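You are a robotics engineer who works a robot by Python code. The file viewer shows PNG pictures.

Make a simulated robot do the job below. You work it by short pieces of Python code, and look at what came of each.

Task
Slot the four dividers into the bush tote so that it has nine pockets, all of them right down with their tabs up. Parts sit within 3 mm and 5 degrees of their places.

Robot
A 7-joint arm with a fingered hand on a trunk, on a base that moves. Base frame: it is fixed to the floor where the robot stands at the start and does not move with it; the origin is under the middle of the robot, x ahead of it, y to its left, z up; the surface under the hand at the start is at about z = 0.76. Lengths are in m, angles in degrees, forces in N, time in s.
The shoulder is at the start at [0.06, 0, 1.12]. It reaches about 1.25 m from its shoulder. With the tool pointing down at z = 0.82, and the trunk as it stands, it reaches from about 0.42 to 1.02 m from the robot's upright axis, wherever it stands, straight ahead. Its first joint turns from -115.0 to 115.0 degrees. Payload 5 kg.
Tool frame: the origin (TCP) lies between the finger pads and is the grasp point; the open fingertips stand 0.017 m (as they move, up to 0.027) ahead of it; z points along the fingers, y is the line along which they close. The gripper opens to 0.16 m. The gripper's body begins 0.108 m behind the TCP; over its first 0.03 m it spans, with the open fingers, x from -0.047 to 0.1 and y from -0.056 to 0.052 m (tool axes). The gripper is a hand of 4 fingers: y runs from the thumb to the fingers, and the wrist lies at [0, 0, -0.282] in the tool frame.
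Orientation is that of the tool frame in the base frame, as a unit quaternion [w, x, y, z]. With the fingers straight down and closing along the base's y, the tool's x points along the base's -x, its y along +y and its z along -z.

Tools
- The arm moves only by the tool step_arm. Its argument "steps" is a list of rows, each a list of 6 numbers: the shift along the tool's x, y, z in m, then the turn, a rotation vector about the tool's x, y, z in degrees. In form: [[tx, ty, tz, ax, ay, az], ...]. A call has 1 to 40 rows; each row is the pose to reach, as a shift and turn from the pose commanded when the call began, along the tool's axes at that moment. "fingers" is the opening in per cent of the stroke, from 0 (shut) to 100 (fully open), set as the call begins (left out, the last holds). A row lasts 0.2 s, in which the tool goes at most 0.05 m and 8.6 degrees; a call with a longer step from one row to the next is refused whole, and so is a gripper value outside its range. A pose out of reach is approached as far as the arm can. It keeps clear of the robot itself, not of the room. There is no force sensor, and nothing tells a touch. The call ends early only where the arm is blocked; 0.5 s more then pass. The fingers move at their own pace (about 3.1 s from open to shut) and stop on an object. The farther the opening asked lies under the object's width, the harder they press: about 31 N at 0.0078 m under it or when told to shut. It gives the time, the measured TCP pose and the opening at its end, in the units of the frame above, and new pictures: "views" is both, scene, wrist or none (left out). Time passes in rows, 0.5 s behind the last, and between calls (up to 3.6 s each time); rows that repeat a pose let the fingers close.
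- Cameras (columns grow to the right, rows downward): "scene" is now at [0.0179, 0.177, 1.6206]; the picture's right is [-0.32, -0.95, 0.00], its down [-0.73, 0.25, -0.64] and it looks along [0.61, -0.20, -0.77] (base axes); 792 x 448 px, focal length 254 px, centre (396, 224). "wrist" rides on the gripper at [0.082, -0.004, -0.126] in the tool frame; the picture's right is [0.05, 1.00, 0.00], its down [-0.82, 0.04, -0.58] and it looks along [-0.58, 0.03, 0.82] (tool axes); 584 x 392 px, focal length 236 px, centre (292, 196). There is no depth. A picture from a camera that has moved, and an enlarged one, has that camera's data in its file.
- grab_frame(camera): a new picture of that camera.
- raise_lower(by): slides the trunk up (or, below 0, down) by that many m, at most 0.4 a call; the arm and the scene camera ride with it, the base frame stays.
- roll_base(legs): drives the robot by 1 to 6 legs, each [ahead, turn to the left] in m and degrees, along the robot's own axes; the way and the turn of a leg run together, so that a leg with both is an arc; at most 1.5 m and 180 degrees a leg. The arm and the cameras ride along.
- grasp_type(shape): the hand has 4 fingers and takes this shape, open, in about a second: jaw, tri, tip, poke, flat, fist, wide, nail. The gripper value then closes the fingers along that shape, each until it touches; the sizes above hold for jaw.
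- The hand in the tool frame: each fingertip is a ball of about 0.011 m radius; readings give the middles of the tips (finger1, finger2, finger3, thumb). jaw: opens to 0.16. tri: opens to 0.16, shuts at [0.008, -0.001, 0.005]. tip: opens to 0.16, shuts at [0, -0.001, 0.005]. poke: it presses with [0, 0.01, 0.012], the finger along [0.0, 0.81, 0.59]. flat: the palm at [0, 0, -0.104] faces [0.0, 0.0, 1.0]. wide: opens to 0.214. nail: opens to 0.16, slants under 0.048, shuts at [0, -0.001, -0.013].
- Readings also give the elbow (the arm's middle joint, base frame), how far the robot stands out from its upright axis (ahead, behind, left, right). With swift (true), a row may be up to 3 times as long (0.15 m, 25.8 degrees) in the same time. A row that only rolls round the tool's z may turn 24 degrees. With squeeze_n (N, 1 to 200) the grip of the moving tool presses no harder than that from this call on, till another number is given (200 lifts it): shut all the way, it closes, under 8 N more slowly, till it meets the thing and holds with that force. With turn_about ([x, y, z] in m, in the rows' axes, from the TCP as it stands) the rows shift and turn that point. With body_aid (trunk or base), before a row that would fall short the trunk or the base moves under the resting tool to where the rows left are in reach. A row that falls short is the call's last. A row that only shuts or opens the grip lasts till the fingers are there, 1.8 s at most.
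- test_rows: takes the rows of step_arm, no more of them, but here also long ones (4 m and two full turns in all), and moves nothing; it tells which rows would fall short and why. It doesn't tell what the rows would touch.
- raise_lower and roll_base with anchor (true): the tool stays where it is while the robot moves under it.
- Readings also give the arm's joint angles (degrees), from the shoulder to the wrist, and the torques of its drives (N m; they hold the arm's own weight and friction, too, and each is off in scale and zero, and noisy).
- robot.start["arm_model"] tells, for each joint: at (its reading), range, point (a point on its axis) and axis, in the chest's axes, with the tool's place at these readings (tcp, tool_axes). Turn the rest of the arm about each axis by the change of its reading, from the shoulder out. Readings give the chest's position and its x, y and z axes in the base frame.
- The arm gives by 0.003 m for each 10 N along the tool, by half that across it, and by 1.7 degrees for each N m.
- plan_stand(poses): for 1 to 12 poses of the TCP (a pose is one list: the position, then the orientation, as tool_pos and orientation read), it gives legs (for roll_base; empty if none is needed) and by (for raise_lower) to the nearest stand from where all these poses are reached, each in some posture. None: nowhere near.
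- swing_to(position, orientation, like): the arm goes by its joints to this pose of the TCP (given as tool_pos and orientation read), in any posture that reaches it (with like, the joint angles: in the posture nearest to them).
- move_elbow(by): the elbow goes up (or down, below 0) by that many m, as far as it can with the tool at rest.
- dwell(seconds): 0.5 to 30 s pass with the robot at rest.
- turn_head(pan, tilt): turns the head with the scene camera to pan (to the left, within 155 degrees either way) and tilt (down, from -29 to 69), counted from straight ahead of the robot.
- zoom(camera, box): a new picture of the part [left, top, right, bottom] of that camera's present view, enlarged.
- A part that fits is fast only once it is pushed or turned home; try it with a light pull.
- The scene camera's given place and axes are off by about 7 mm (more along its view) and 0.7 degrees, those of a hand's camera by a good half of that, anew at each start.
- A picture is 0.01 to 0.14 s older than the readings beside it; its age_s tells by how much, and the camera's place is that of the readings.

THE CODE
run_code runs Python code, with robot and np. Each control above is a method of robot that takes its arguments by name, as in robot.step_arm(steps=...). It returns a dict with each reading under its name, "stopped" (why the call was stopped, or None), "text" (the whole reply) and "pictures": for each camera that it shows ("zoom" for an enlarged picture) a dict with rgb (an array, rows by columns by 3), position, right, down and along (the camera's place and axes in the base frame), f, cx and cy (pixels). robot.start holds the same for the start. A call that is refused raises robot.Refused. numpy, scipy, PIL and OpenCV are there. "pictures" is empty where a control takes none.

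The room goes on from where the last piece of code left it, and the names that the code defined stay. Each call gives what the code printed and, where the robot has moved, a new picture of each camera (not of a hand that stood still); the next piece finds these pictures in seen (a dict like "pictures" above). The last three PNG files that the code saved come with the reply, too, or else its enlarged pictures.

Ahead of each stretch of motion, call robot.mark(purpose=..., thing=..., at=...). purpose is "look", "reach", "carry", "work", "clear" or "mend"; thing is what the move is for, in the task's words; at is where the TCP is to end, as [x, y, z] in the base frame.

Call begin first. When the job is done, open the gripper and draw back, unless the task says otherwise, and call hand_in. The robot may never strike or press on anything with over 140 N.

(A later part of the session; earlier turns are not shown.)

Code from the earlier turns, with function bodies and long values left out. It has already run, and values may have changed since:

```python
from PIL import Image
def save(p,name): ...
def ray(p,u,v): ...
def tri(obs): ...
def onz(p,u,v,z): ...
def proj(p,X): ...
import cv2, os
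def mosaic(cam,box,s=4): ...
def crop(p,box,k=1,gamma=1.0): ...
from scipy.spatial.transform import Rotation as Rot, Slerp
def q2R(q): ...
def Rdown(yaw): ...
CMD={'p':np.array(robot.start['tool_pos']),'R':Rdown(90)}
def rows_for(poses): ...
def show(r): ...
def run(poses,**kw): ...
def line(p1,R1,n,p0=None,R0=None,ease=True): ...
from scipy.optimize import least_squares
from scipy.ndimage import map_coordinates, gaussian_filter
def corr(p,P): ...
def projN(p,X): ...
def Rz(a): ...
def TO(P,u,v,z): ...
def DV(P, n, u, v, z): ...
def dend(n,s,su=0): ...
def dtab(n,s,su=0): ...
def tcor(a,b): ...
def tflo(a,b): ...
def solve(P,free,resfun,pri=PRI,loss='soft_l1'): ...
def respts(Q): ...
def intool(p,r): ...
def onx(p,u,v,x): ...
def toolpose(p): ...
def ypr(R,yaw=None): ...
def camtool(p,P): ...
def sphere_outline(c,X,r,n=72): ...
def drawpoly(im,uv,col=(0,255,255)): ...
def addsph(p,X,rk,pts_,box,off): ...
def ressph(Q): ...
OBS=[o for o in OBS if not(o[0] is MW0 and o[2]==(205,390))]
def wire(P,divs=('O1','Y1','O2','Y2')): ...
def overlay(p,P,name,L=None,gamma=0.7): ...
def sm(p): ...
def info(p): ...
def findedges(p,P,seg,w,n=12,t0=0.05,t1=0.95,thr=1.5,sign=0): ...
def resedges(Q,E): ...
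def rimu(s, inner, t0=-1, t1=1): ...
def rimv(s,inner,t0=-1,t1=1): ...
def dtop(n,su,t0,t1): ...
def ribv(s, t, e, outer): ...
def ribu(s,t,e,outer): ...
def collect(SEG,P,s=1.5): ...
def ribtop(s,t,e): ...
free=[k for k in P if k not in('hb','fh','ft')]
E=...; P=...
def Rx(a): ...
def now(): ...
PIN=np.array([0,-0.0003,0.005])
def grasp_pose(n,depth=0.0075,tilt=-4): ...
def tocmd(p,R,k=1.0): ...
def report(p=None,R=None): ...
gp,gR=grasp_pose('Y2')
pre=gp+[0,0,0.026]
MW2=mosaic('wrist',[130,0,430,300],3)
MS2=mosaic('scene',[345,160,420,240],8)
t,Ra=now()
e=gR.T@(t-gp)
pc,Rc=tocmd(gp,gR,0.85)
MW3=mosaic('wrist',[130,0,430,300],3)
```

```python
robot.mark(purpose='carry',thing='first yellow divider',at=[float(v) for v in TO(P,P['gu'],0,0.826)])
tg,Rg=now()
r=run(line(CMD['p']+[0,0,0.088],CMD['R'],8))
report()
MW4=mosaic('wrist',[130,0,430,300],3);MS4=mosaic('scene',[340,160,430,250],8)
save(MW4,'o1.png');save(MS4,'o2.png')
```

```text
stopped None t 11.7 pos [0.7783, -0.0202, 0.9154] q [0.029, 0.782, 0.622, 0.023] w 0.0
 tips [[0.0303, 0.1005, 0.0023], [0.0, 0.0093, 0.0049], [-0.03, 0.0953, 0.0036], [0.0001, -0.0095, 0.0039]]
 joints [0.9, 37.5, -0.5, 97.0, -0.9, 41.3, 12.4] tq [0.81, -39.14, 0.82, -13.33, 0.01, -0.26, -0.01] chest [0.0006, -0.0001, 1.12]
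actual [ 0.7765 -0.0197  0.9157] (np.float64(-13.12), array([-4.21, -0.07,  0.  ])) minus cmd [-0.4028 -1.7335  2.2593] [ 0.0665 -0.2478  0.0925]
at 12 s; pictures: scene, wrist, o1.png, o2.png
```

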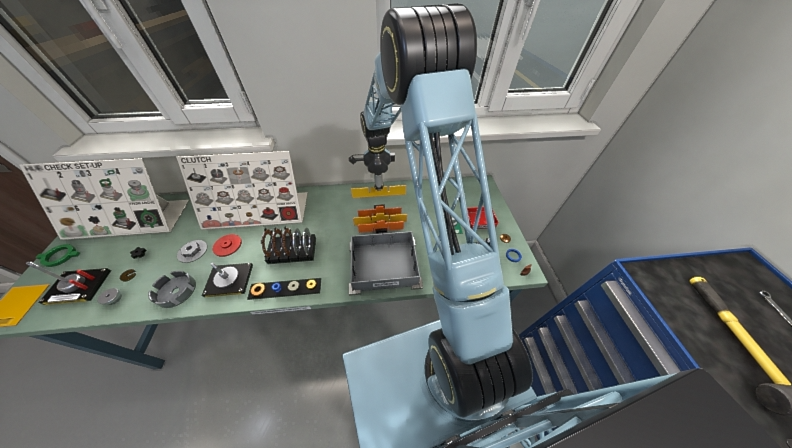

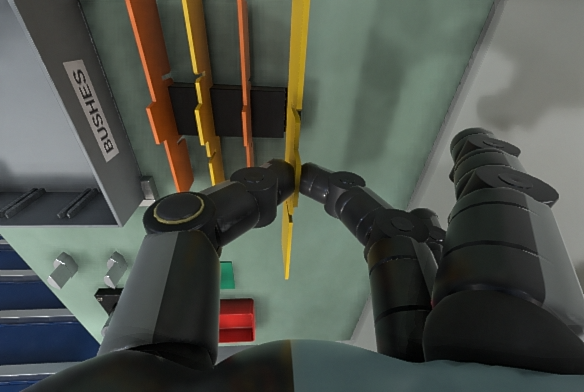

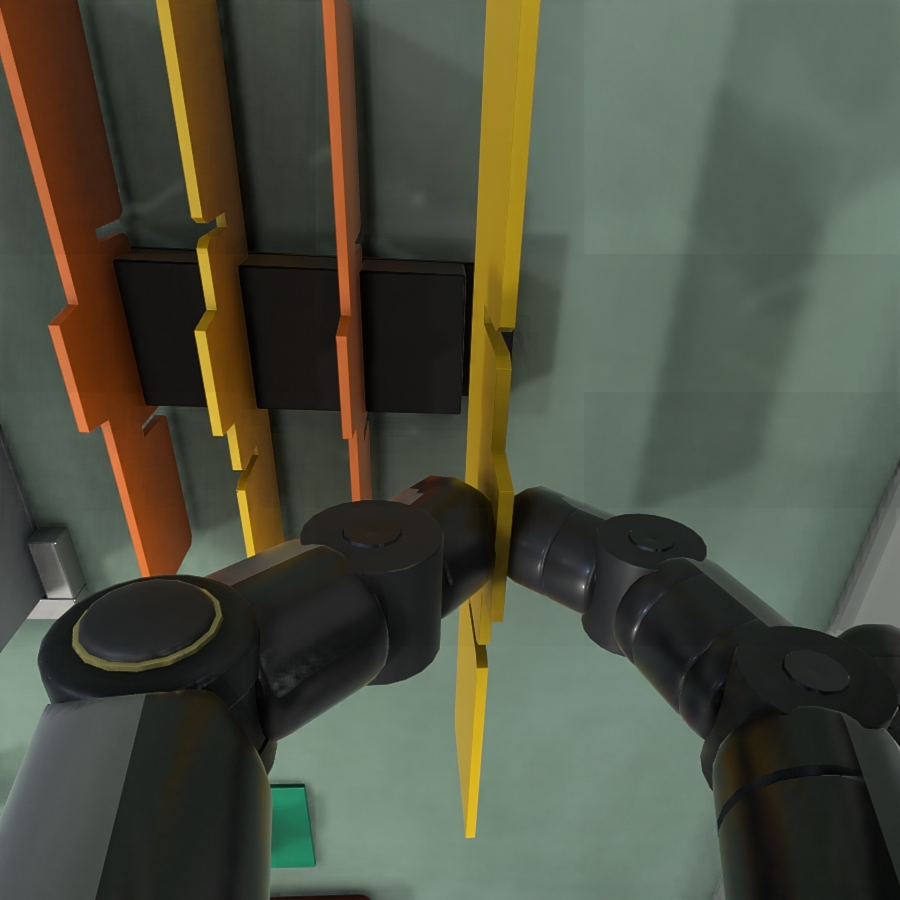

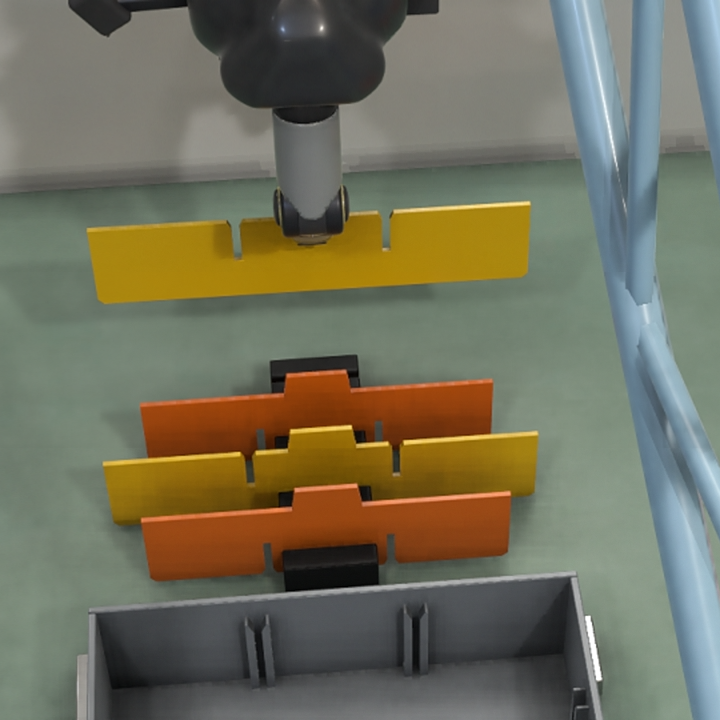

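```python
r=robot.dwell(seconds=1.0);show(r)
r=robot.dwell(seconds=1.0);show(r)
MW4=mosaic('wrist',[130,0,430,300],3);MS4=mosaic('scene',[340,160,430,250],8)
r=robot.grab_frame(camera='wrist');save(r['pictures']['wrist'],'o1.png')
```

```text
stopped None t 12.7 pos [0.7783, -0.02, 0.9156] q [0.029, 0.782, 0.622, 0.022] w 0.0
 tips [[0.0303, 0.1005, 0.0023], [0.0, 0.0093, 0.0049], [-0.03, 0.0953, 0.0036], [0.0001, -0.0095, 0.0039]]
 joints [0.8, 37.6, -0.5, 97.0, -0.9, 41.4, 12.5] tq [1.04, -39.2, 0.0, -12.65, -0.06, -0.36, -0.09] chest [0.0004, -0.0001, 1.12]
stopped None t 13.7 pos [0.7783, -0.0199, 0.9156] q [0.029, 0.782, 0.622, 0.022] w 0.0
 tips [[0.0303, 0.1005, 0.0023], [0.0, 0.0093, 0.0049], [-0.03, 0.0953, 0.0036], [0.0001, -0.0095, 0.0039]]
 joints [0.8, 37.6, -0.5, 97.0, -0.9, 41.4, 12.5] tq [1.33, -39.45, 0.68, -12.41, -0.02, -0.29, -0.01] chest [0.0004, -0.0001, 1.12]
at 14 s; pictures: scene, wrist, o1.png
```

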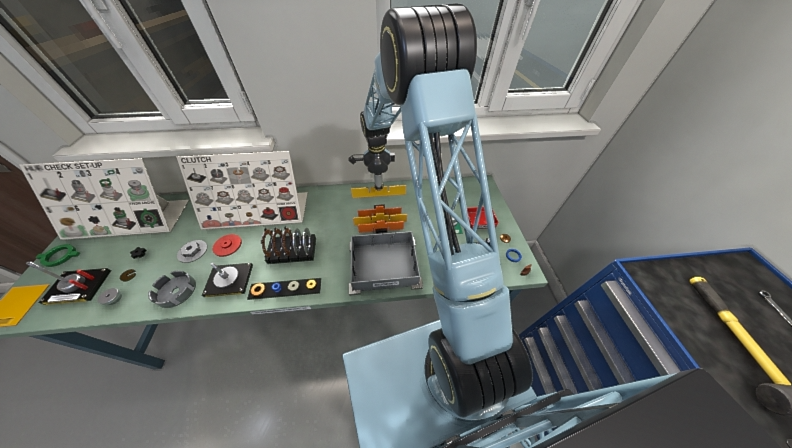

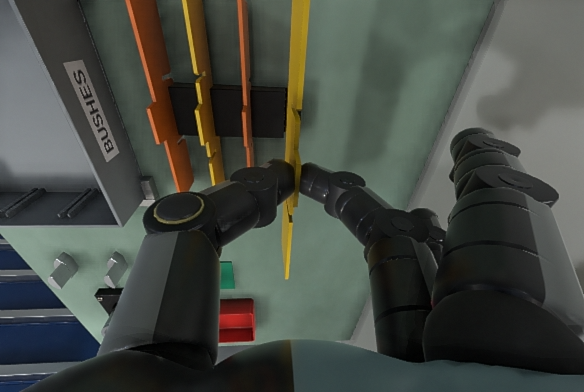

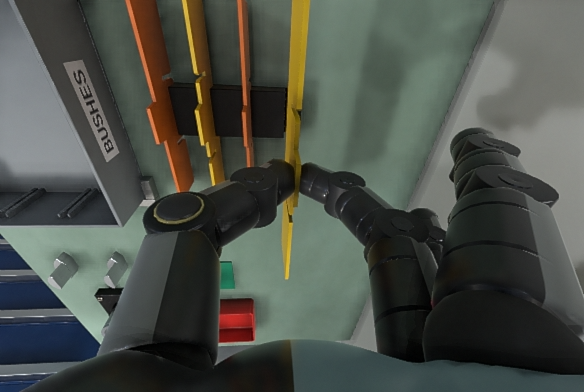

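```python
for f,uv in [(dtab('Y1',1),(122,412)),(dtab('O2',1),(311,418)),(dend('Y2',-1),(466,764)),(dend('O2',-1),(348,724)),(dtab('Y1',-1),(153,539))]: OBS.append((MW2,f,uv,1.5))
for f,uv in [(dtab('Y1',1),(72,481)),(dtab('O2',1),(291,485)),(dend('O2',-1),(335,798))]: OBS.append((MW3,f,uv,1.5))
for f,uv in [(dtab('O1',1),(55,325)),(dtab('O1',-1),(85,431)),(dtab('Y1',1),(200,330)),(dtab('Y1',-1),(218,435)),(dtab('O2',1),(341,336)),(dtab('O2',-1),(346,438))]: OBS.append((MW4,f,uv,1.5))
E0=list(E)
P,SD=solve(P,free,lambda Q:np.r_[respts(Q),ressph(Q),resedges(Q,E0)])
SEG2=[]
for p,ns in((MW2,('Y1','O2','Y2')),(MW3,('Y1','O2')),(MW4,('O1','Y1','O2'))):
    for n in ns: SEG2+=[(p,dtop(n,-1,0.42,0.8),5)]
for it in range(2):
    E2=collect(SEG2,P)
    P,SD=solve(P,free,lambda Q:np.r_[respts(Q),ressph(Q),resedges(Q,E0+E2)])
for k in SD: print(k,round(P[k],4),end='; ')
print();print(np.round(respts(P)[-28:]*1.5,1));print([round(float(np.mean(resedges(P,[e]))*1.5),1) for e in E2], np.std(resedges(P,E0))*1.5, np.round(ressph(P)*1.5,1))
save(crop(MW4,[420,0,580,900],1.5,0.7),'o1.png');save(crop(MS4,[70,170,560,330],3),'o2.png');overlay(MW4,P,'o3.png')
```

```text
srx -0.5149; sry 0.6999; srz -0.1189; stx 0.0034; sty 0.0021; stz -0.0045; wrx 0.3682; wry -0.357; wrz -0.4375; wtx -0.0003; wty 0.003; wtz 0.0018; Tx 0.5; Ty 0.0465; Tyaw -13.0822; A 0.0999; B 0.1194; tw 0.0032; ztop 0.8279; zfl 0.7622; zrib 0.8161; rd 0.0066; gu 0.0326; gv 0.0391; gap 0.0038; rw 0.004; LY 0.1146; LO 0.0948; th 0.0031; tabw 0.0161; tabh 0.0152; zb 0.8123; O1x 0.661; O1y 0.0091; O1yaw -13.0608; O1lean 0.742; Y1x 0.7001; Y1y -0.0001; Y1yaw -13.016; Y1lean 0.6773; O2x 0.7391; O2y -0.0091; O2yaw -13.0251; O2lean 0.6216; Y2x 0.7779; Y2y -0.0184; Y2yaw -13.128; Y2lean 0.3798; rf 0.0105; rt 0.0136; 
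[-0.  -2.8 -0.1 -2.9 -0.1  0.  -1.2 -1.1  0.9 -1.5 -5.   2.  -4.8  2.2
 -0.7  0.8 -0.3  1.4  0.3  2.4  0.7  2.4  0.8  2.3  0.5  1.3  1.8  2.3]
[-1.6, -0.7, -0.3, 5.5, -0.1, 0.2, 0.7] 0.44834433869595414 [ 0.4  0.4  0.3  0.2  0.2  0.2 -0.1  0.1  0.1 -0.  -0.4 -0.4 -0.1 -0.1
 -0.1 -0.3 -0.5 -0.2 -0.2 -0.1  0.   0.2  0.3  0.   0.2  0.3  0.1  0.4
  0.  -0.1 -0.4 -0.8 -1. ]
at 14 s; pictures: o1.png, o2.png, o3.png
```

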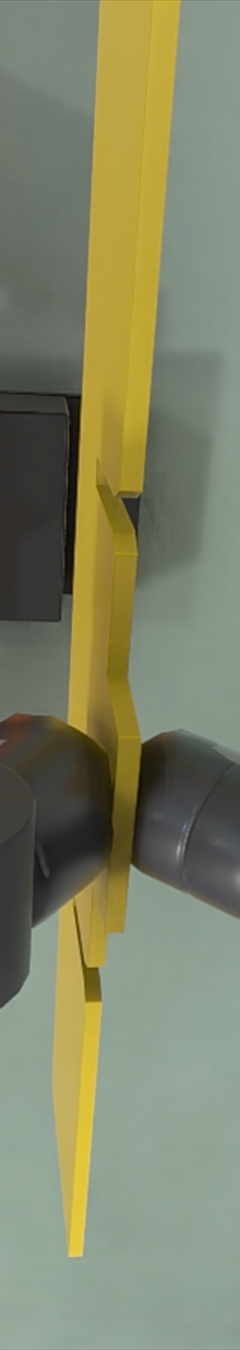

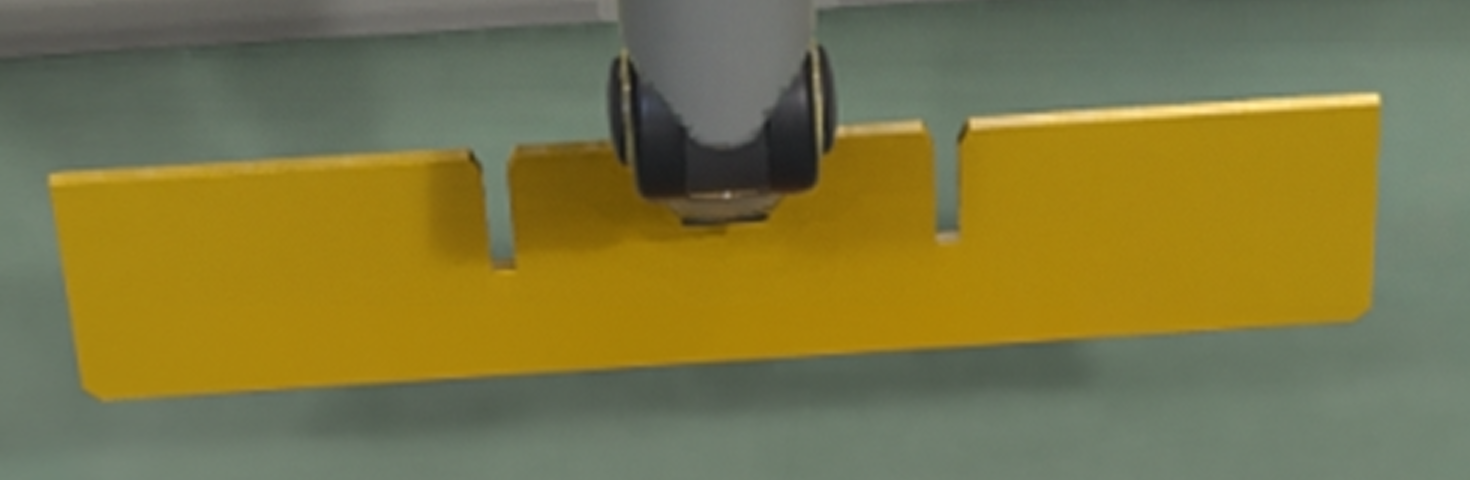

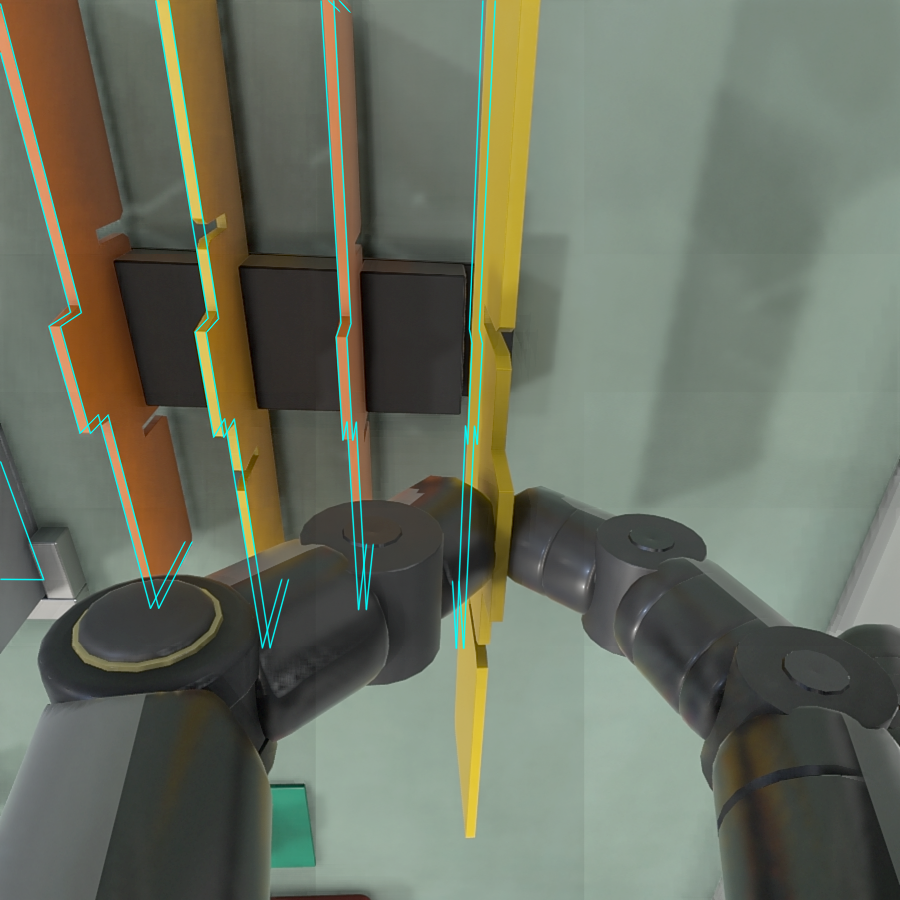

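```python
DIM=dict(hb=0.05,sw=0.0046,sd=0.025,ch=0.003,cs=0.002)
def profile(kind,D=DIM):
    L=P['L'+kind];tb=P['tabw'];th=P['tabh'];hb=D['hb'];s=D['sw']/2;c=D['ch'];cs=D['cs']
    if kind=='Y':
        g=P['gv'];half=[(tb,th),(tb,0),(g-s-cs,0),(g-s,-2*cs),(g-s,-D['sd']),(g+s,-D['sd']),(g+s,-2*cs),(g+s+cs,0),(L,0),(L,-hb+c),(L-c,-hb)]
    else:
        g=P['gu'];half=[(tb,th),(tb,0),(L,0),(L,-hb+c),(L-c,-hb),(g+s+cs,-hb),(g+s,-hb+2*cs),(g+s,-hb+D['sd']),(g-s,-hb+D['sd']),(g-s,-hb+2*cs),(g-s-cs,-hb)]
    return np.array(half+[(-v,z) for v,z in half[::-1]])
def verts(kind,D=DIM):
    pr=profile(kind,D);n=len(pr);h=0.0015
    return np.r_[np.c_[np.full(n,-h),pr],np.c_[np.full(n,h),pr]],n
def edges_of(n): return [(i,(i+1)%n) for i in range(n)]+[(n+i,n+(i+1)%n) for i in range(n)]+[(i,n+i) for i in range(n)]
def mask_of(uv,n,shape,k=2):
    m=np.zeros((shape[0]*k,shape[1]*k),np.uint8);q=np.round((uv*k-0.5)*16).astype(np.int32)
    for poly in [list(range(n)),list(range(n,2*n))]+[[i,(i+1)%n,n+(i+1)%n,n+i] for i in range(n)]: cv2.fillPoly(m,[q[poly]],1,cv2.LINE_8,4)
    return m
def colch(p,kind):
    key='c'+kind
    if key not in p:
        a=p['rgb'].astype(float)
        ch=(np.minimum(a[...,0],a[...,1]*1.6)-a[...,2]) if kind=='Y' else (a[...,0]-a[...,1])
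        p[key]=gaussian_filter(ch,0.8)
    return p[key]
def info(p): return {a:b for a,b in p.items() if a not in('rgb','sm','cY','cO')}
def silobs(p,c,kind,pos,R,w,step=10,D=DIM):
    V,n=verts(kind,D);uv=projN(c,pos+V@R.T);H,W=p['rgb'].shape[:2];m=mask_of(uv,n,(H,W));ch=colch(p,kind);out=[]
    ins=lambda q: 0<=q[0]<W and 0<=q[1]<H and m[int(q[1]*2),int(q[0]*2)]>0
    ss=np.arange(-w-3,w+3.01,0.25)
    for i,j in edges_of(n):
        a,b=uv[i],uv[j];l=np.linalg.norm(b-a)
        if l<7: continue
        d=(b-a)/l;nr=np.array([-d[1],d[0]]);k=max(1,int(l/step))
        for t in (np.arange(k)+0.5)/k:
            q=a+(b-a)*t
            if not(w+5<q[0]<W-w-5 and w+5<q[1]<H-w-5): continue
            i1,i2=ins(q+1.3*nr),ins(q-1.3*nr)
            if i1==i2: continue
            o=-nr if i1 else nr
            if ins(q+4*o) or not ins(q-3.5*o): continue
            xy=q+np.outer(ss,o)-0.5;pr=map_coordinates(ch,[xy[:,1],xy[:,0]],order=1)
            g=(pr[:-8]-pr[8:])/2;ii=8+g[8:-8].argmax()
            if ii==8 or ii==len(g)-9: continue
            vi,vo=pr[max(ii+4-12,0)],pr[min(ii+4+12,len(pr)-1)]
            if vi<28 or vo>0.45*vi or g[ii]<4: continue
            out.append((i,j,q+ss[ii+4]*o))
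    return out
def silres(c,kind,pos,R,obs,D=DIM):
    if not obs: return np.zeros(0)
    V,n=verts(kind,D);uv=projN(c,pos+V@R.T);I=[o[0] for o in obs];J=[o[1] for o in obs];q=np.array([o[2] for o in obs])
    d=uv[J]-uv[I];d/=np.linalg.norm(d,axis=1)[:,None]
    return (q-uv[I])[:,0]*-d[:,1]+(q-uv[I])[:,1]*d[:,0]
def fitdiv(views,kind,pos,R,ws=(14,8,4,3),fitdim=(),shift=True,quiet=False):
    # views: (picture, camera); later views may shift a little against the first
    D=dict(DIM);off=np.zeros(3)
    for w in ws:
        ob=[silobs(p,c,kind,pos+(off if k else 0),R,w*(1 if p['cam']=='wrist' else 0.7),D=D) for k,(p,c) in enumerate(views)]
        def un(x):
            D2=dict(D);D2.update({k:D[k]+x[9+i]*1e-3 for i,k in enumerate(fitdim)})
            return pos+x[:3]*1e-3,R@Rot.from_rotvec(x[3:6],degrees=True).as_matrix(),off+x[6:9]*1e-3,D2
        def f(x):
            a,b,o,D2=un(x)
            return np.concatenate([silres(c,kind,a+(o if k else 0),b,ob[k],D2)/1.2 for k,(p,c) in enumerate(views)]+[x[:6]/10,o/(0.0005 if shift else 1e-6),x[9:]/3])
        s=least_squares(f,np.zeros(9+len(fitdim)),loss='soft_l1');pos,R,off,D=un(s.x)
    if not quiet: print('  n',[len(o) for o in ob],'rms',[round(float(np.median(np.abs(silres(c,kind,pos+(off if k else 0),R,ob[k],D)))),2) for k,(p,c) in enumerate(views) if ob[k]],'view offset mm',off*1000,'sd',np.sqrt(np.diag(np.linalg.pinv(s.jac.T@s.jac)))[:6].round(2),{k:round(D[k],4) for k in fitdim})
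    return pos,R,D
def divwire(kind,pos,R):
    V,n=verts(kind);X=pos+V@R.T;return [np.r_[X[:n],X[:1]],np.r_[X[n:],X[n:n+1]]]
def eul(R,yaw0): return Rot.from_matrix(Rz(yaw0).T@R).as_rotvec(degrees=True)  # about u (pitch of the long edge), v (lean), z (yaw)
t,Ra=toolpose(MW4)
pos0=t+Ra@Rg.T@(DV(P,'Y2',0,0,0)-tg);R0=Ra@Rg.T@Rz(P['Y2yaw'])@Rot.from_euler('y',3,degrees=True).as_matrix()
pos,Rd,D=fitdiv([(MW4,corr(MW4,P)),(MS4,corr(MS4,P))],'Y',pos0,R0,fitdim=('hb','sw','sd','ch'))
print(pos0,pos,eul(Rd,P['Tyaw']),'in tool',Ra.T@(pos-t))
DIM.update(D)
overlay(MW4,P,'o1.png',divwire('Y',pos,Rd));overlay(crop(MS4,[70,170,560,330],3),P,'o2.png',divwire('Y',pos,Rd))
```

```text
n [155, 118] rms [0.24, 0.2] view offset mm [-0.6714 -0.0932  0.1781] sd [0.04 0.26 0.46 0.09 0.07 0.03] {'hb': np.float64(0.0499), 'sw': np.float64(0.0046), 'sd': np.float64(0.0278), 'ch': np.float64(0.0027)}
[ 0.7759 -0.0208  0.9028] [ 0.7779 -0.02    0.9036] [-0.0144  2.4923 -0.1397] in tool [-0.0002  0.0006  0.0124]
at 14 s; pictures: o1.png, o2.png
```

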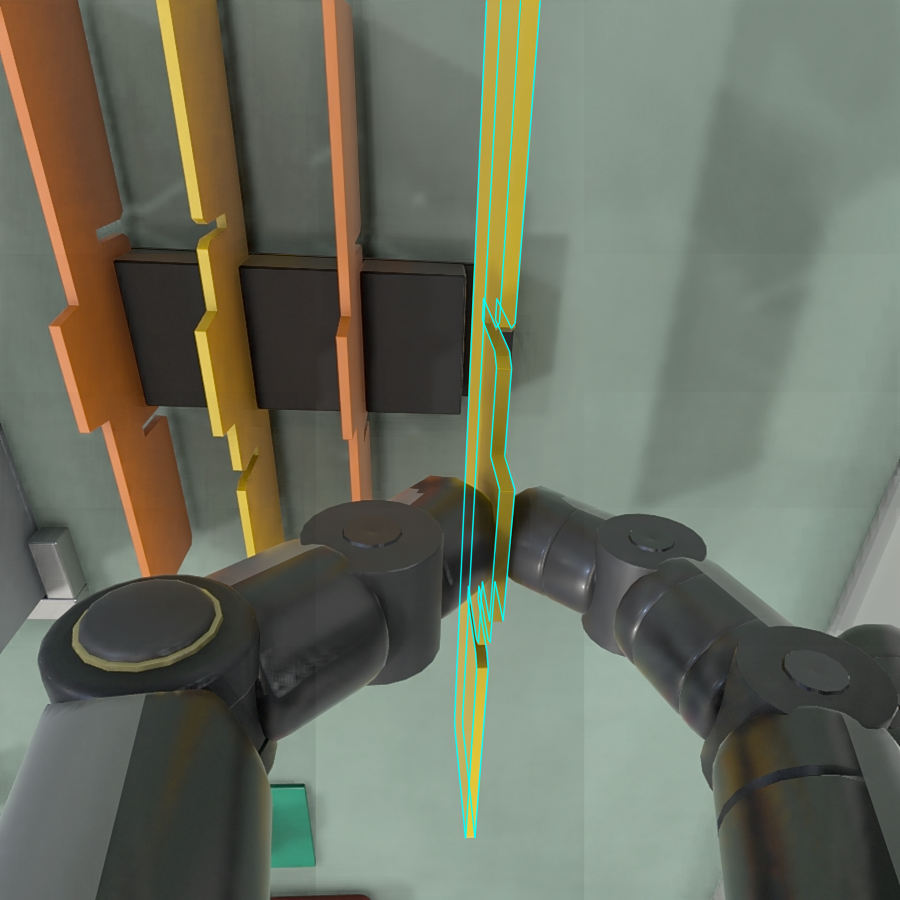

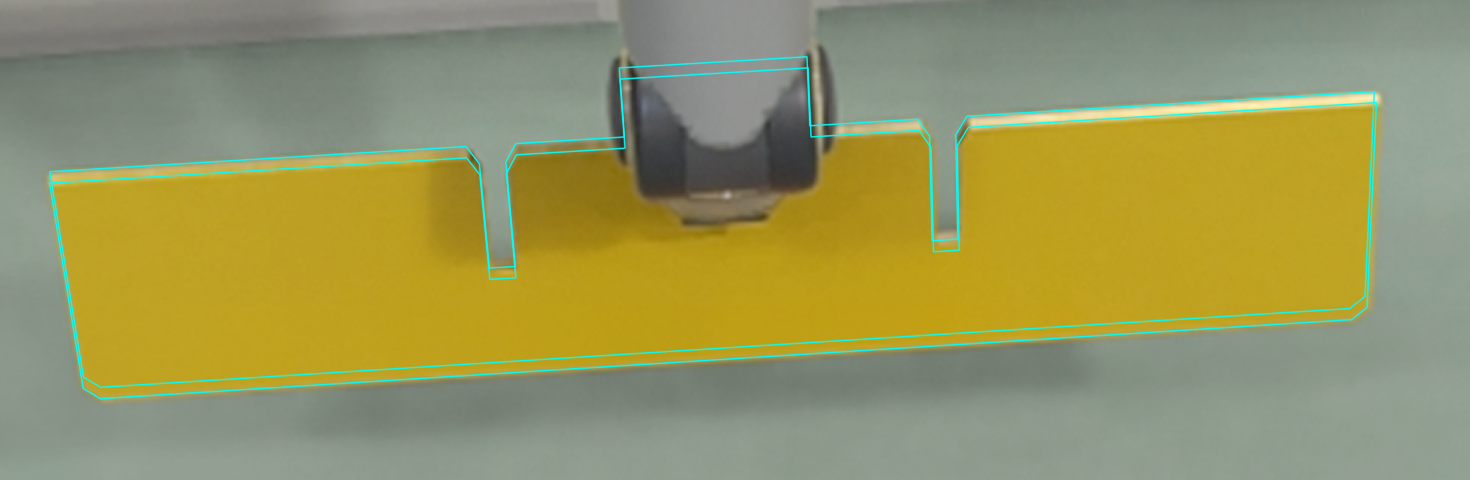

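```python
DIM['sd']=0.026
HELD=dict(kind='Y',p=Ra.T@(pos-t),R=Ra.T@Rd)
def tool_for(dp,dR):
    R=dR@HELD['R'].T;return dp-R@HELD['p'],R
def bez(ctrl,R1,n,r0=0.0,r1=1.0):
    from math import comb
    C=np.array([CMD['p']]+list(ctrl));m=len(C)-1;ts=np.linspace(0,1,400)
    B=sum(comb(m,i)*((1-ts)**(m-i)*ts**i)[:,None]*C[i] for i in range(m+1))
    L=np.r_[0,np.cumsum(np.linalg.norm(np.diff(B,axis=0),axis=1))];L/=L[-1]
    rv=Rot.from_matrix(CMD['R'].T@R1).as_rotvec();o=[]
    for i in range(1,n+1):
        t=i/n;s=0.3*t+0.7*(3*t*t-2*t**3);a=np.clip((s-r0)/(r1-r0),0,1)
        o.append((np.array([np.interp(s,L,B[:,k]) for k in range(3)]),CMD['R']@Rot.from_rotvec(rv*a).as_matrix()))
    return o
def target(slot,z):
    if slot[0]=='Y': return TO(P,slot[1]*P['gu'],0,z),Rz(P['Tyaw'])
    return TO(P,0,slot[1]*P['gv'],z),Rz(P['Tyaw']+slot[2])
SLOT=('Y',1)
hp,hR=tool_for(*target(SLOT,P['ztop']+0.005+0.05));print(hp,ypr(hR))
_,Rc=tocmd(hp,hR,1.0);pc=hp-np.array([0,-0.0005,0.0007])
path=bez([np.r_[CMD['p'][:2]*0.5+pc[:2]*0.5,0.92],np.r_[pc[:2],0.925],pc],Rc,12)
print(np.array([p for p,_ in path]))
r=run(path);report(hp,hR)
MW5=mosaic('wrist',[60,0,520,320],3);MS5=mosaic('scene',[335,190,435,305],8)
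t,Ra=toolpose(MW5)
pos,Rd,_=fitdiv([(MW5,corr(MW5,P)),(MS5,corr(MS5,P))],'Y',t+Ra@HELD['p'],Ra@HELD['R'])
def intote(X): return Rz(P['Tyaw']).T@(np.array(X)-[P['Tx'],P['Ty'],0])
print(intote(pos),eul(Rd,P['Tyaw']),'in tool',Ra.T@(pos-t),HELD['p'])
L=wire(P,())+divwire('Y',pos,Rd)
overlay(MW5,P,'o1.png',L);overlay(MS5,P,'o2.png',L)
```

```text
[0.5298 0.0397 0.8951] (np.float64(-12.98), array([-6.69, -0.07,  0.  ]))
[[ 0.767  -0.0156  0.914 ]
 [ 0.7509 -0.0118  0.9148]
 [ 0.7299 -0.0069  0.9158]
 [ 0.7051 -0.0011  0.9169]
 [ 0.6779  0.0054  0.9178]
 [ 0.6494  0.0121  0.9183]
 [ 0.6209  0.0188  0.9182]
 [ 0.5937  0.0252  0.9172]
 [ 0.569   0.031   0.9148]
 [ 0.5484  0.0359  0.9105]
 [ 0.5341  0.0392  0.9033]
 [ 0.5298  0.0402  0.8944]]
stopped None t 16.8 pos [0.5317, 0.0413, 0.8938] q [0.044, 0.782, 0.621, 0.039] w 0.0
 tips [[0.0303, 0.1005, 0.0023], [0.0007, 0.0087, 0.0054], [-0.03, 0.0953, 0.0036], [0.0001, -0.0095, 0.0039]]
 joints [-8.5, 19.8, -2.7, 135.6, -3.0, 18.1, 21.8] tq [2.26, -25.65, -0.09, -9.93, 0.02, -0.17, -0.04] chest [0.0005, -0.0002, 1.12]
actual [0.5306 0.0404 0.8932] (np.float64(-13.15), array([-6.76,  0.35, -0.02])) minus cmd [ 0.7913  0.186  -1.2073] [0.002  0.1381 0.2503]
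  error in tool axes mm [0.8485 0.3907 1.9652] deg [-0.0755  0.4     0.1688]
  n [154, 115] rms [0.25, 0.38] view offset mm [-0.5586  1.533   0.7222] sd [0.06 0.3  0.6  0.11 0.07 0.03] {}
[0.0331 0.0012 0.8817] [ 0.503   0.1788 -0.1345] in tool [0.0001 0.0006 0.0117] [-0.0002  0.0006  0.0124]
at 17 s; pictures: scene, wrist, o1.png, o2.png
```

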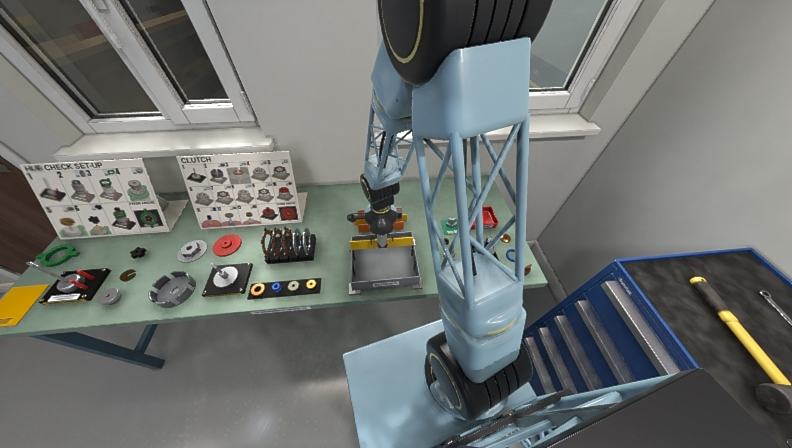

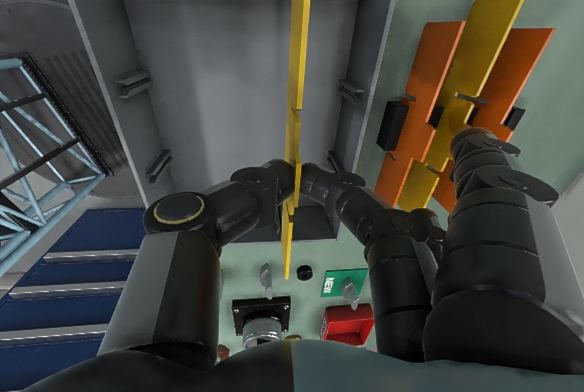

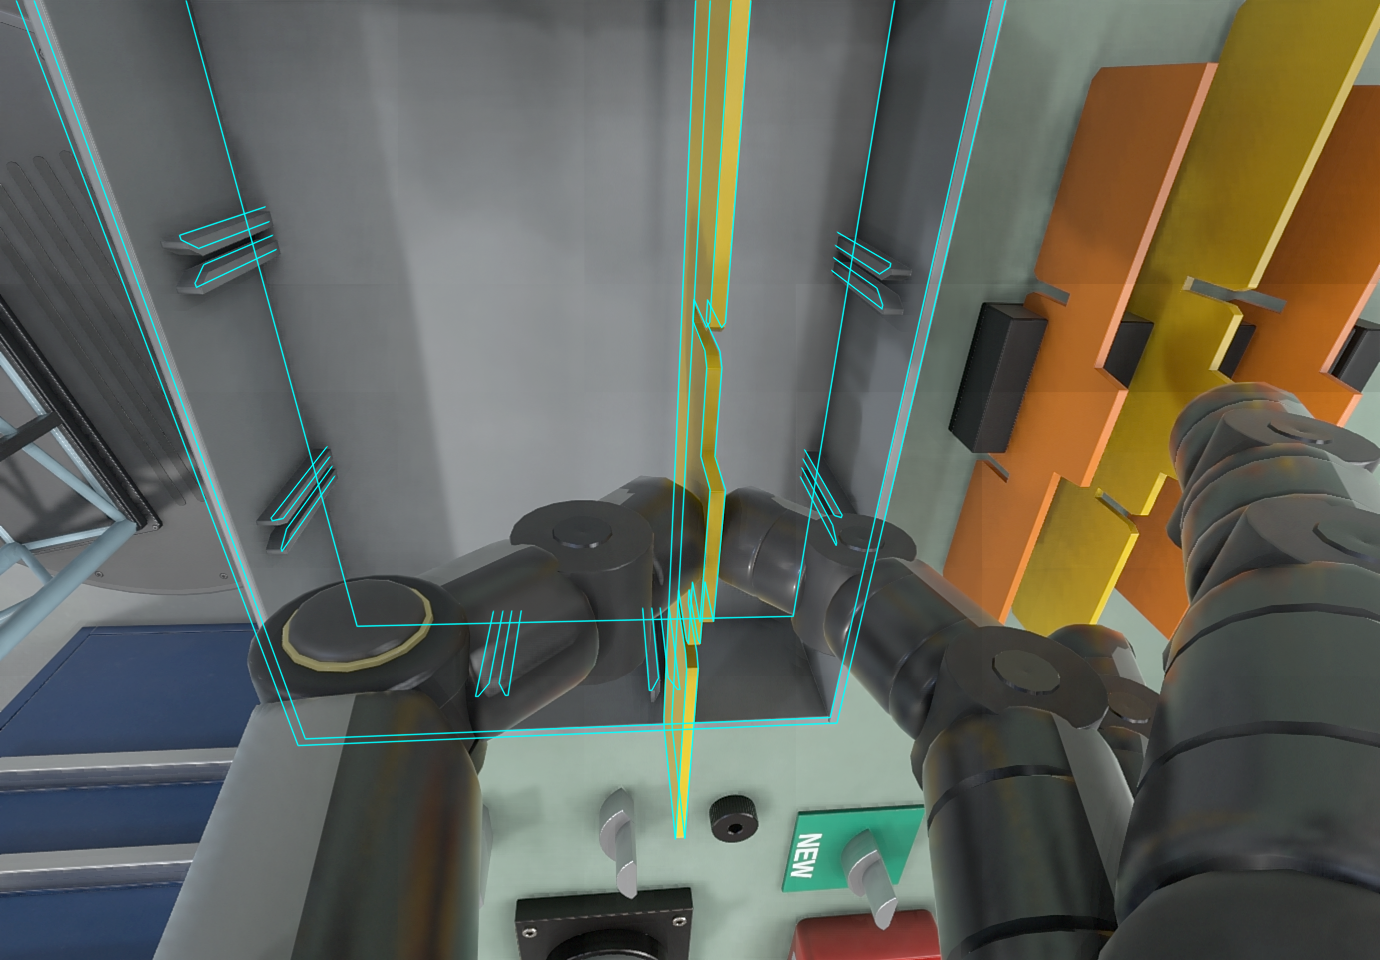

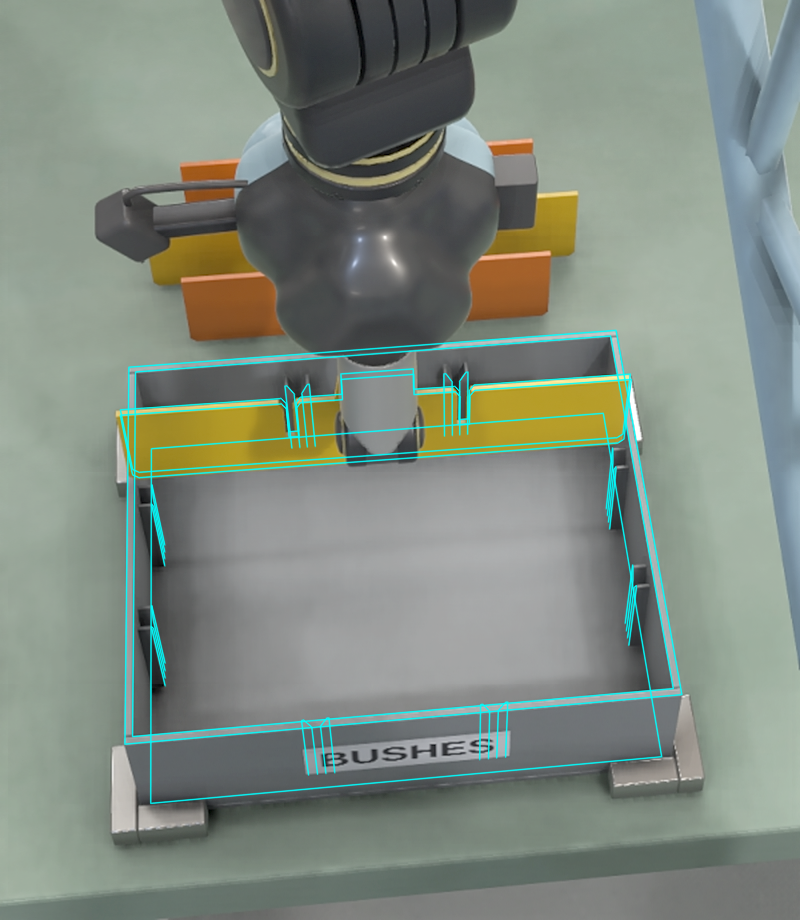

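```python
HAND=[np.array([(80,392),(115,235),(120,198),(205,180),(213,165),(270,152),(298,165),(298,200),(280,226),(228,250),(225,392)],np.float32),
      np.array([(296,160),(365,168),(385,200),(440,202),(445,130),(480,120),(584,135),(584,392),(362,392),(360,250),(325,222),(296,200)],np.float32)]
def visible(p,uv):
    H,W=p['rgb'].shape[:2]
    if not(8<uv[0]<W-8 and 8<uv[1]<H-8): return False
    x,y=int(uv[0]),int(uv[1]);a=p['rgb'][y-7:y+8,x-7:x+8].astype(int)
    if ((a[...,0]-a[...,2])>35).any(): return False
    if p['cam']=='wrist':
        q=(float((uv[0]-p['cx'])*236/p['f']+292),float((uv[1]-p['cy'])*236/p['f']+196))
        return all(cv2.pointPolygonTest(h,q,True)<-2 for h in HAND)
    return True
def moved(c,x):
    R=Rot.from_rotvec(x[3:6],degrees=True).as_matrix();q=dict(c)
    q.update(position=c['position']+x[:3]*1e-3,right=R@c['right'],down=R@c['down'],along=R@c['along']);return q
def prof_at(p,q,d,nr,ss):
    im=sm(p);pr=0
    for k in(-2,0,2):
        xy=q+k*d+np.outer(ss,nr)-0.5
        pr=pr+sum(map_coordinates(im[...,i],[xy[:,1],xy[:,0]],order=1) for i in range(3))/9
    return pr
def stripes(c):
    # (edge a, edge b, sign): bright rim tops, dark groove gaps
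    S=[]
    for s in(1,-1):
        S+=[(rimu(s,0)(P),rimu(s,1)(P),1,24),(rimv(s,0)(P),rimv(s,1)(P),1,24)]
        for t in(1,-1):
            for f,ax in((ribu,0),(ribv,1)):
                a,b=f(s,t,1,0)(P),f(s,t,-1,0)(P)
                lc=intote(c['position']);la=intote(a[0])
                dep=(la[ax]-lc[ax])*s
                rimz=lc[2]+(P['zrib']-0.03-lc[2])*((s*(P['A'],P['B'])[ax]-lc[ax])/(la[ax]-lc[ax]))
                if dep>0.035 and dep>0.25*abs(la[1-ax]-lc[1-ax]): S.append((a,b,-1,4))
    return S
def register(p,ws=(12,5,3),sig=(2.0,0.35),quiet=False):
    c0=corr(p,P);x=np.zeros(6)
    if p['cam']=='scene': sig=(0.7,0.06);ws=(4,3)
    for w in ws:
        c=moved(c0,x);ob=[]
        for ea,eb,sg,n in stripes(c):
            for t in np.linspace(0.04,0.96,n):
                A=ea[0]+(ea[1]-ea[0])*t;B=eb[0]+(eb[1]-eb[0])*t;dA=(ea[1]-ea[0])*0.01
                if (A-c['position'])@c['along']<0.03: continue
                a,b,a2=projN(c,[A,B,A+dA]);q=(a+b)/2
                if not visible(p,q): continue
                d=(a2-a)/np.linalg.norm(a2-a);nr=np.array([-d[1],d[0]]);hw=abs((b-a)@nr)/2
                if hw<1.2: continue
                sh=np.arange(-w,w+.01,0.25);f=lambda o:prof_at(p,q,d,nr,sh+o)
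                g1=sg*(f(-hw+1)-f(-hw-1));g2=sg*(f(hw-1)-f(hw+1));sc=np.sqrt(np.maximum(g1,0)*np.maximum(g2,0));i=sc.argmax()
                if sc[i]>(2.0 if sg>0 else 1.2) and 0<i<len(sh)-1: ob.append(((A+B)/2,q+sh[i]*nr,nr))
        X=np.array([o[0] for o in ob]);Q=np.array([o[1] for o in ob]);N=np.array([o[2] for o in ob])
        res=lambda x:((projN(moved(c0,x),X)-Q)*N).sum(1)
        s=least_squares(lambda x:np.r_[res(x)/0.8,x[:3]/sig[0],x[3:]/sig[1]],x,loss='cauchy' if w<6 else 'soft_l1');x=s.x
    if not quiet: print(' reg',p['cam'],len(ob),'med',np.median(np.abs(res(x))).round(2),x.round(2))
    return moved(c0,x)
def overlay2(p,c,name,L,gamma=0.7):
    im=(255*(p['rgb']/255.)**gamma).astype(np.uint8).copy()
    for l in L:
        for a,b in zip(l[:-1],l[1:]):
            X=a+np.outer(np.linspace(0,1,20),b-a);X=X[(X-c['position'])@c['along']>0.03]
            if len(X)>1: drawpoly(im,projN(c,X[[0,-1]]))
    Image.fromarray(im).save(name)
def measure(MW,MS,draw=True):
    cw,cs=register(MW),register(MS);t,Ra=toolpose(MW);c0=corr(MW,P)
    dR=np.c_[cw['right'],cw['down'],cw['along']]@np.linalg.inv(np.c_[c0['right'],c0['down'],c0['along']]);dR=Rot.from_matrix(dR).as_matrix()
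    t2=cw['position']+dR@(t-c0['position']);R2=dR@Ra
    pos,Rd,_=fitdiv([(MW,cw),(MS,cs)],HELD['kind'],t2+R2@HELD['p'],R2@HELD['R'])
    tp,tR=target(SLOT,pos[2])
    print(' divider in tote',intote(pos),'err (across, along) mm',(tR.T@(pos-tp))[:2]*1000,'deg (pitch, lean, yaw)',Rot.from_matrix(tR.T@Rd).as_rotvec(degrees=True),'in tool',R2.T@(pos-t2))
    if draw:
        L=wire(P,())+divwire(HELD['kind'],pos,Rd);overlay2(MW,cw,'o1.png',L);overlay2(MS,cs,'o2.png',L)
    return dict(pos=pos,R=Rd,t=t2,Rt=R2,cw=cw,cs=cs)
M=measure(MW5,MS5)
```

```text
reg wrist 41 med 0.24 [-0.38  2.28  1.1  -0.14  0.03  0.03]
 reg scene 83 med 0.03 [-0.14 -0.02 -0.04 -0.   -0.02 -0.02]
  n [154, 115] rms [0.25, 0.34] view offset mm [-0.6367 -0.2764  0.4575] sd [0.05 0.3  0.48 0.1  0.06 0.03] {}
 divider in tote [0.0323 0.0028 0.8829] err (across, along) mm [-0.2505  2.8386] deg (pitch, lean, yaw) [ 0.5343  0.1891 -0.0962] in tool [-0.0001  0.0006  0.0118]
at 17 s; pictures: o1.png, o2.png
```

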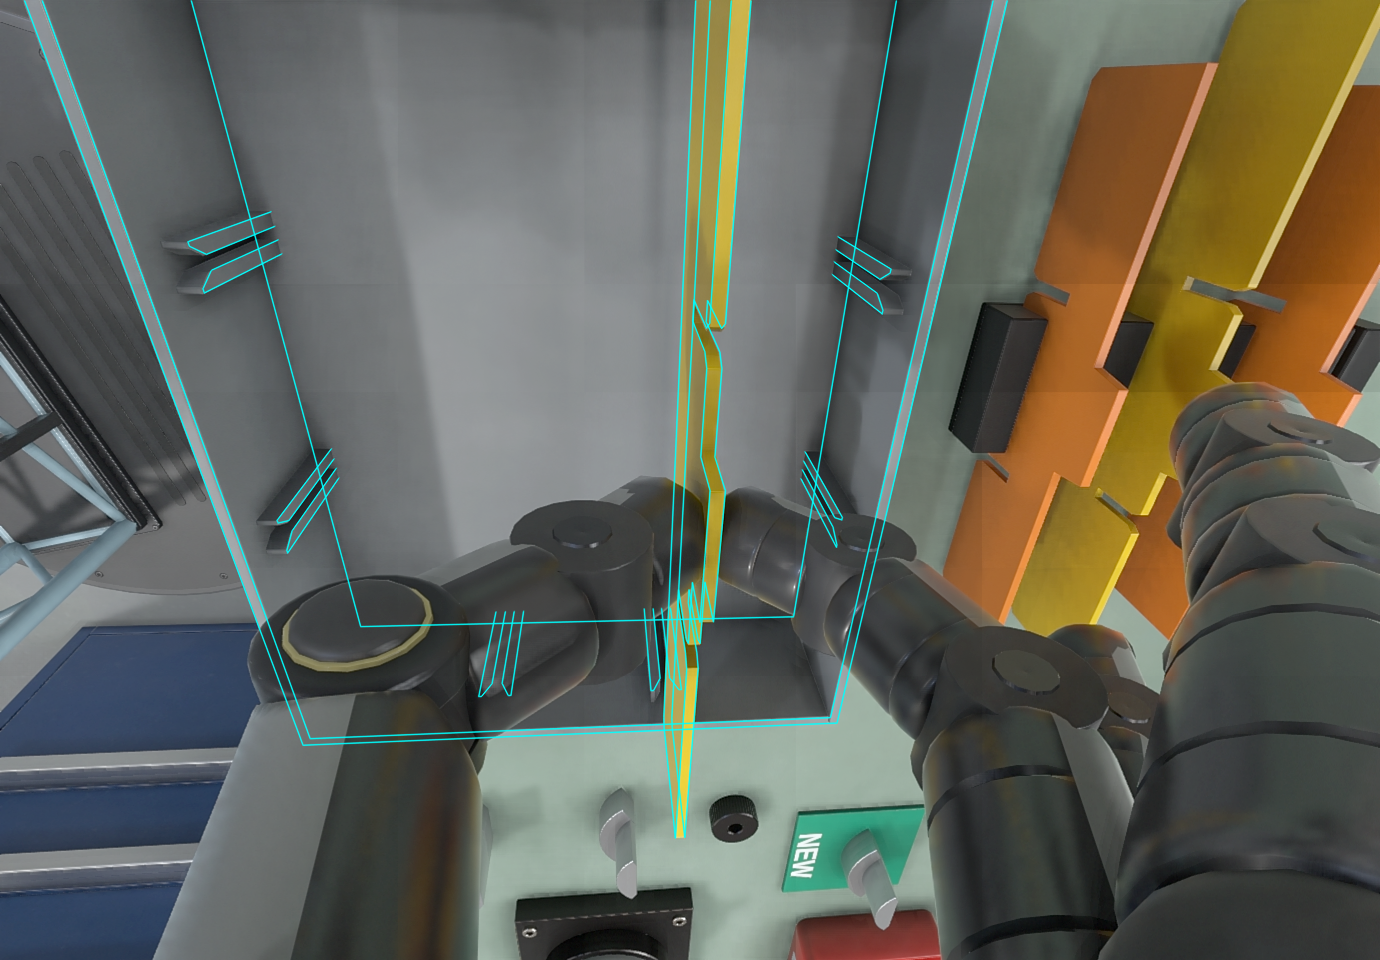

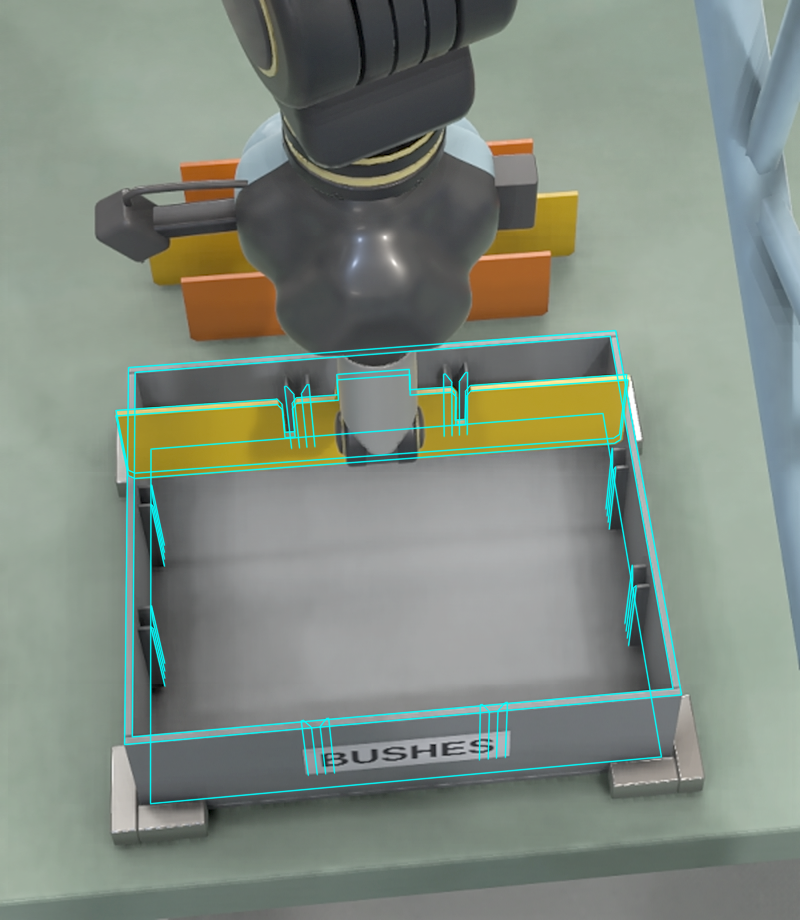

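```python
def corrected(M,z,k=1.0,kr=1.0):
    tp,tR=target(SLOT,M['pos'][2]);dR=Rot.from_rotvec(Rot.from_matrix(tR@M['R'].T).as_rotvec()*kr).as_matrix()
    p=M['pos']+(tp-M['pos'])*k+dR@(CMD['p']-M['pos']);p[2]+=z-M['pos'][2]
    return p,dR@CMD['R']
def descend(M,z,n,first=0.002,**kw):
    p1,R1=corrected(M,M['pos'][2]-first,**kw);p2,_=corrected(M,z,**kw)
    return [(p1,R1)]+line(p2,R1,n,p0=p1,R0=R1,ease=False)
r=run(descend(M,0.860,5));report()
MW=mosaic('wrist',[60,0,520,320],3);MS=mosaic('scene',[335,190,435,305],8)
M=measure(MW,MS)
```

```text
stopped None t 18.4 pos [0.5308, 0.0365, 0.8728] q [0.047, 0.781, 0.621, 0.036] w 0.0
 tips [[0.0303, 0.1005, 0.0023], [0.0008, 0.0092, 0.0051], [-0.03, 0.0953, 0.0036], [0.0001, -0.0095, 0.0039]]
 joints [-9.0, 22.5, -3.5, 135.9, -3.6, 15.2, 22.3] tq [2.12, -25.88, 0.18, -8.57, -0.07, -0.33, -0.11] chest [0.0007, -0.0001, 1.12]
actual [0.5307 0.0376 0.8717] (np.float64(-13.1), array([-6.75, -0.25,  0.01])) minus cmd [1.3447 0.0298 0.0816] [0.2021 0.0589 0.3627]
 reg wrist 41 med 0.24 [-2.06  1.93  0.01 -0.18 -0.26  0.1 ]
 reg scene 82 med 0.02 [-0.04 -0.07  0.    0.01 -0.01 -0.  ]
  n [152, 106] rms [0.25, 0.4] view offset mm [-0.4196 -0.3609  0.5025] sd [0.05 0.31 0.48 0.12 0.06 0.03] {}
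 divider in tote [ 0.0323 -0.0007  0.8602] err (across, along) mm [-0.2445 -0.6727] deg (pitch, lean, yaw) [ 0.4918 -0.0174 -0.1553] in tool [-0.0001  0.0006  0.012 ]
at 18 s; pictures: scene, wrist, o1.png, o2.png
```

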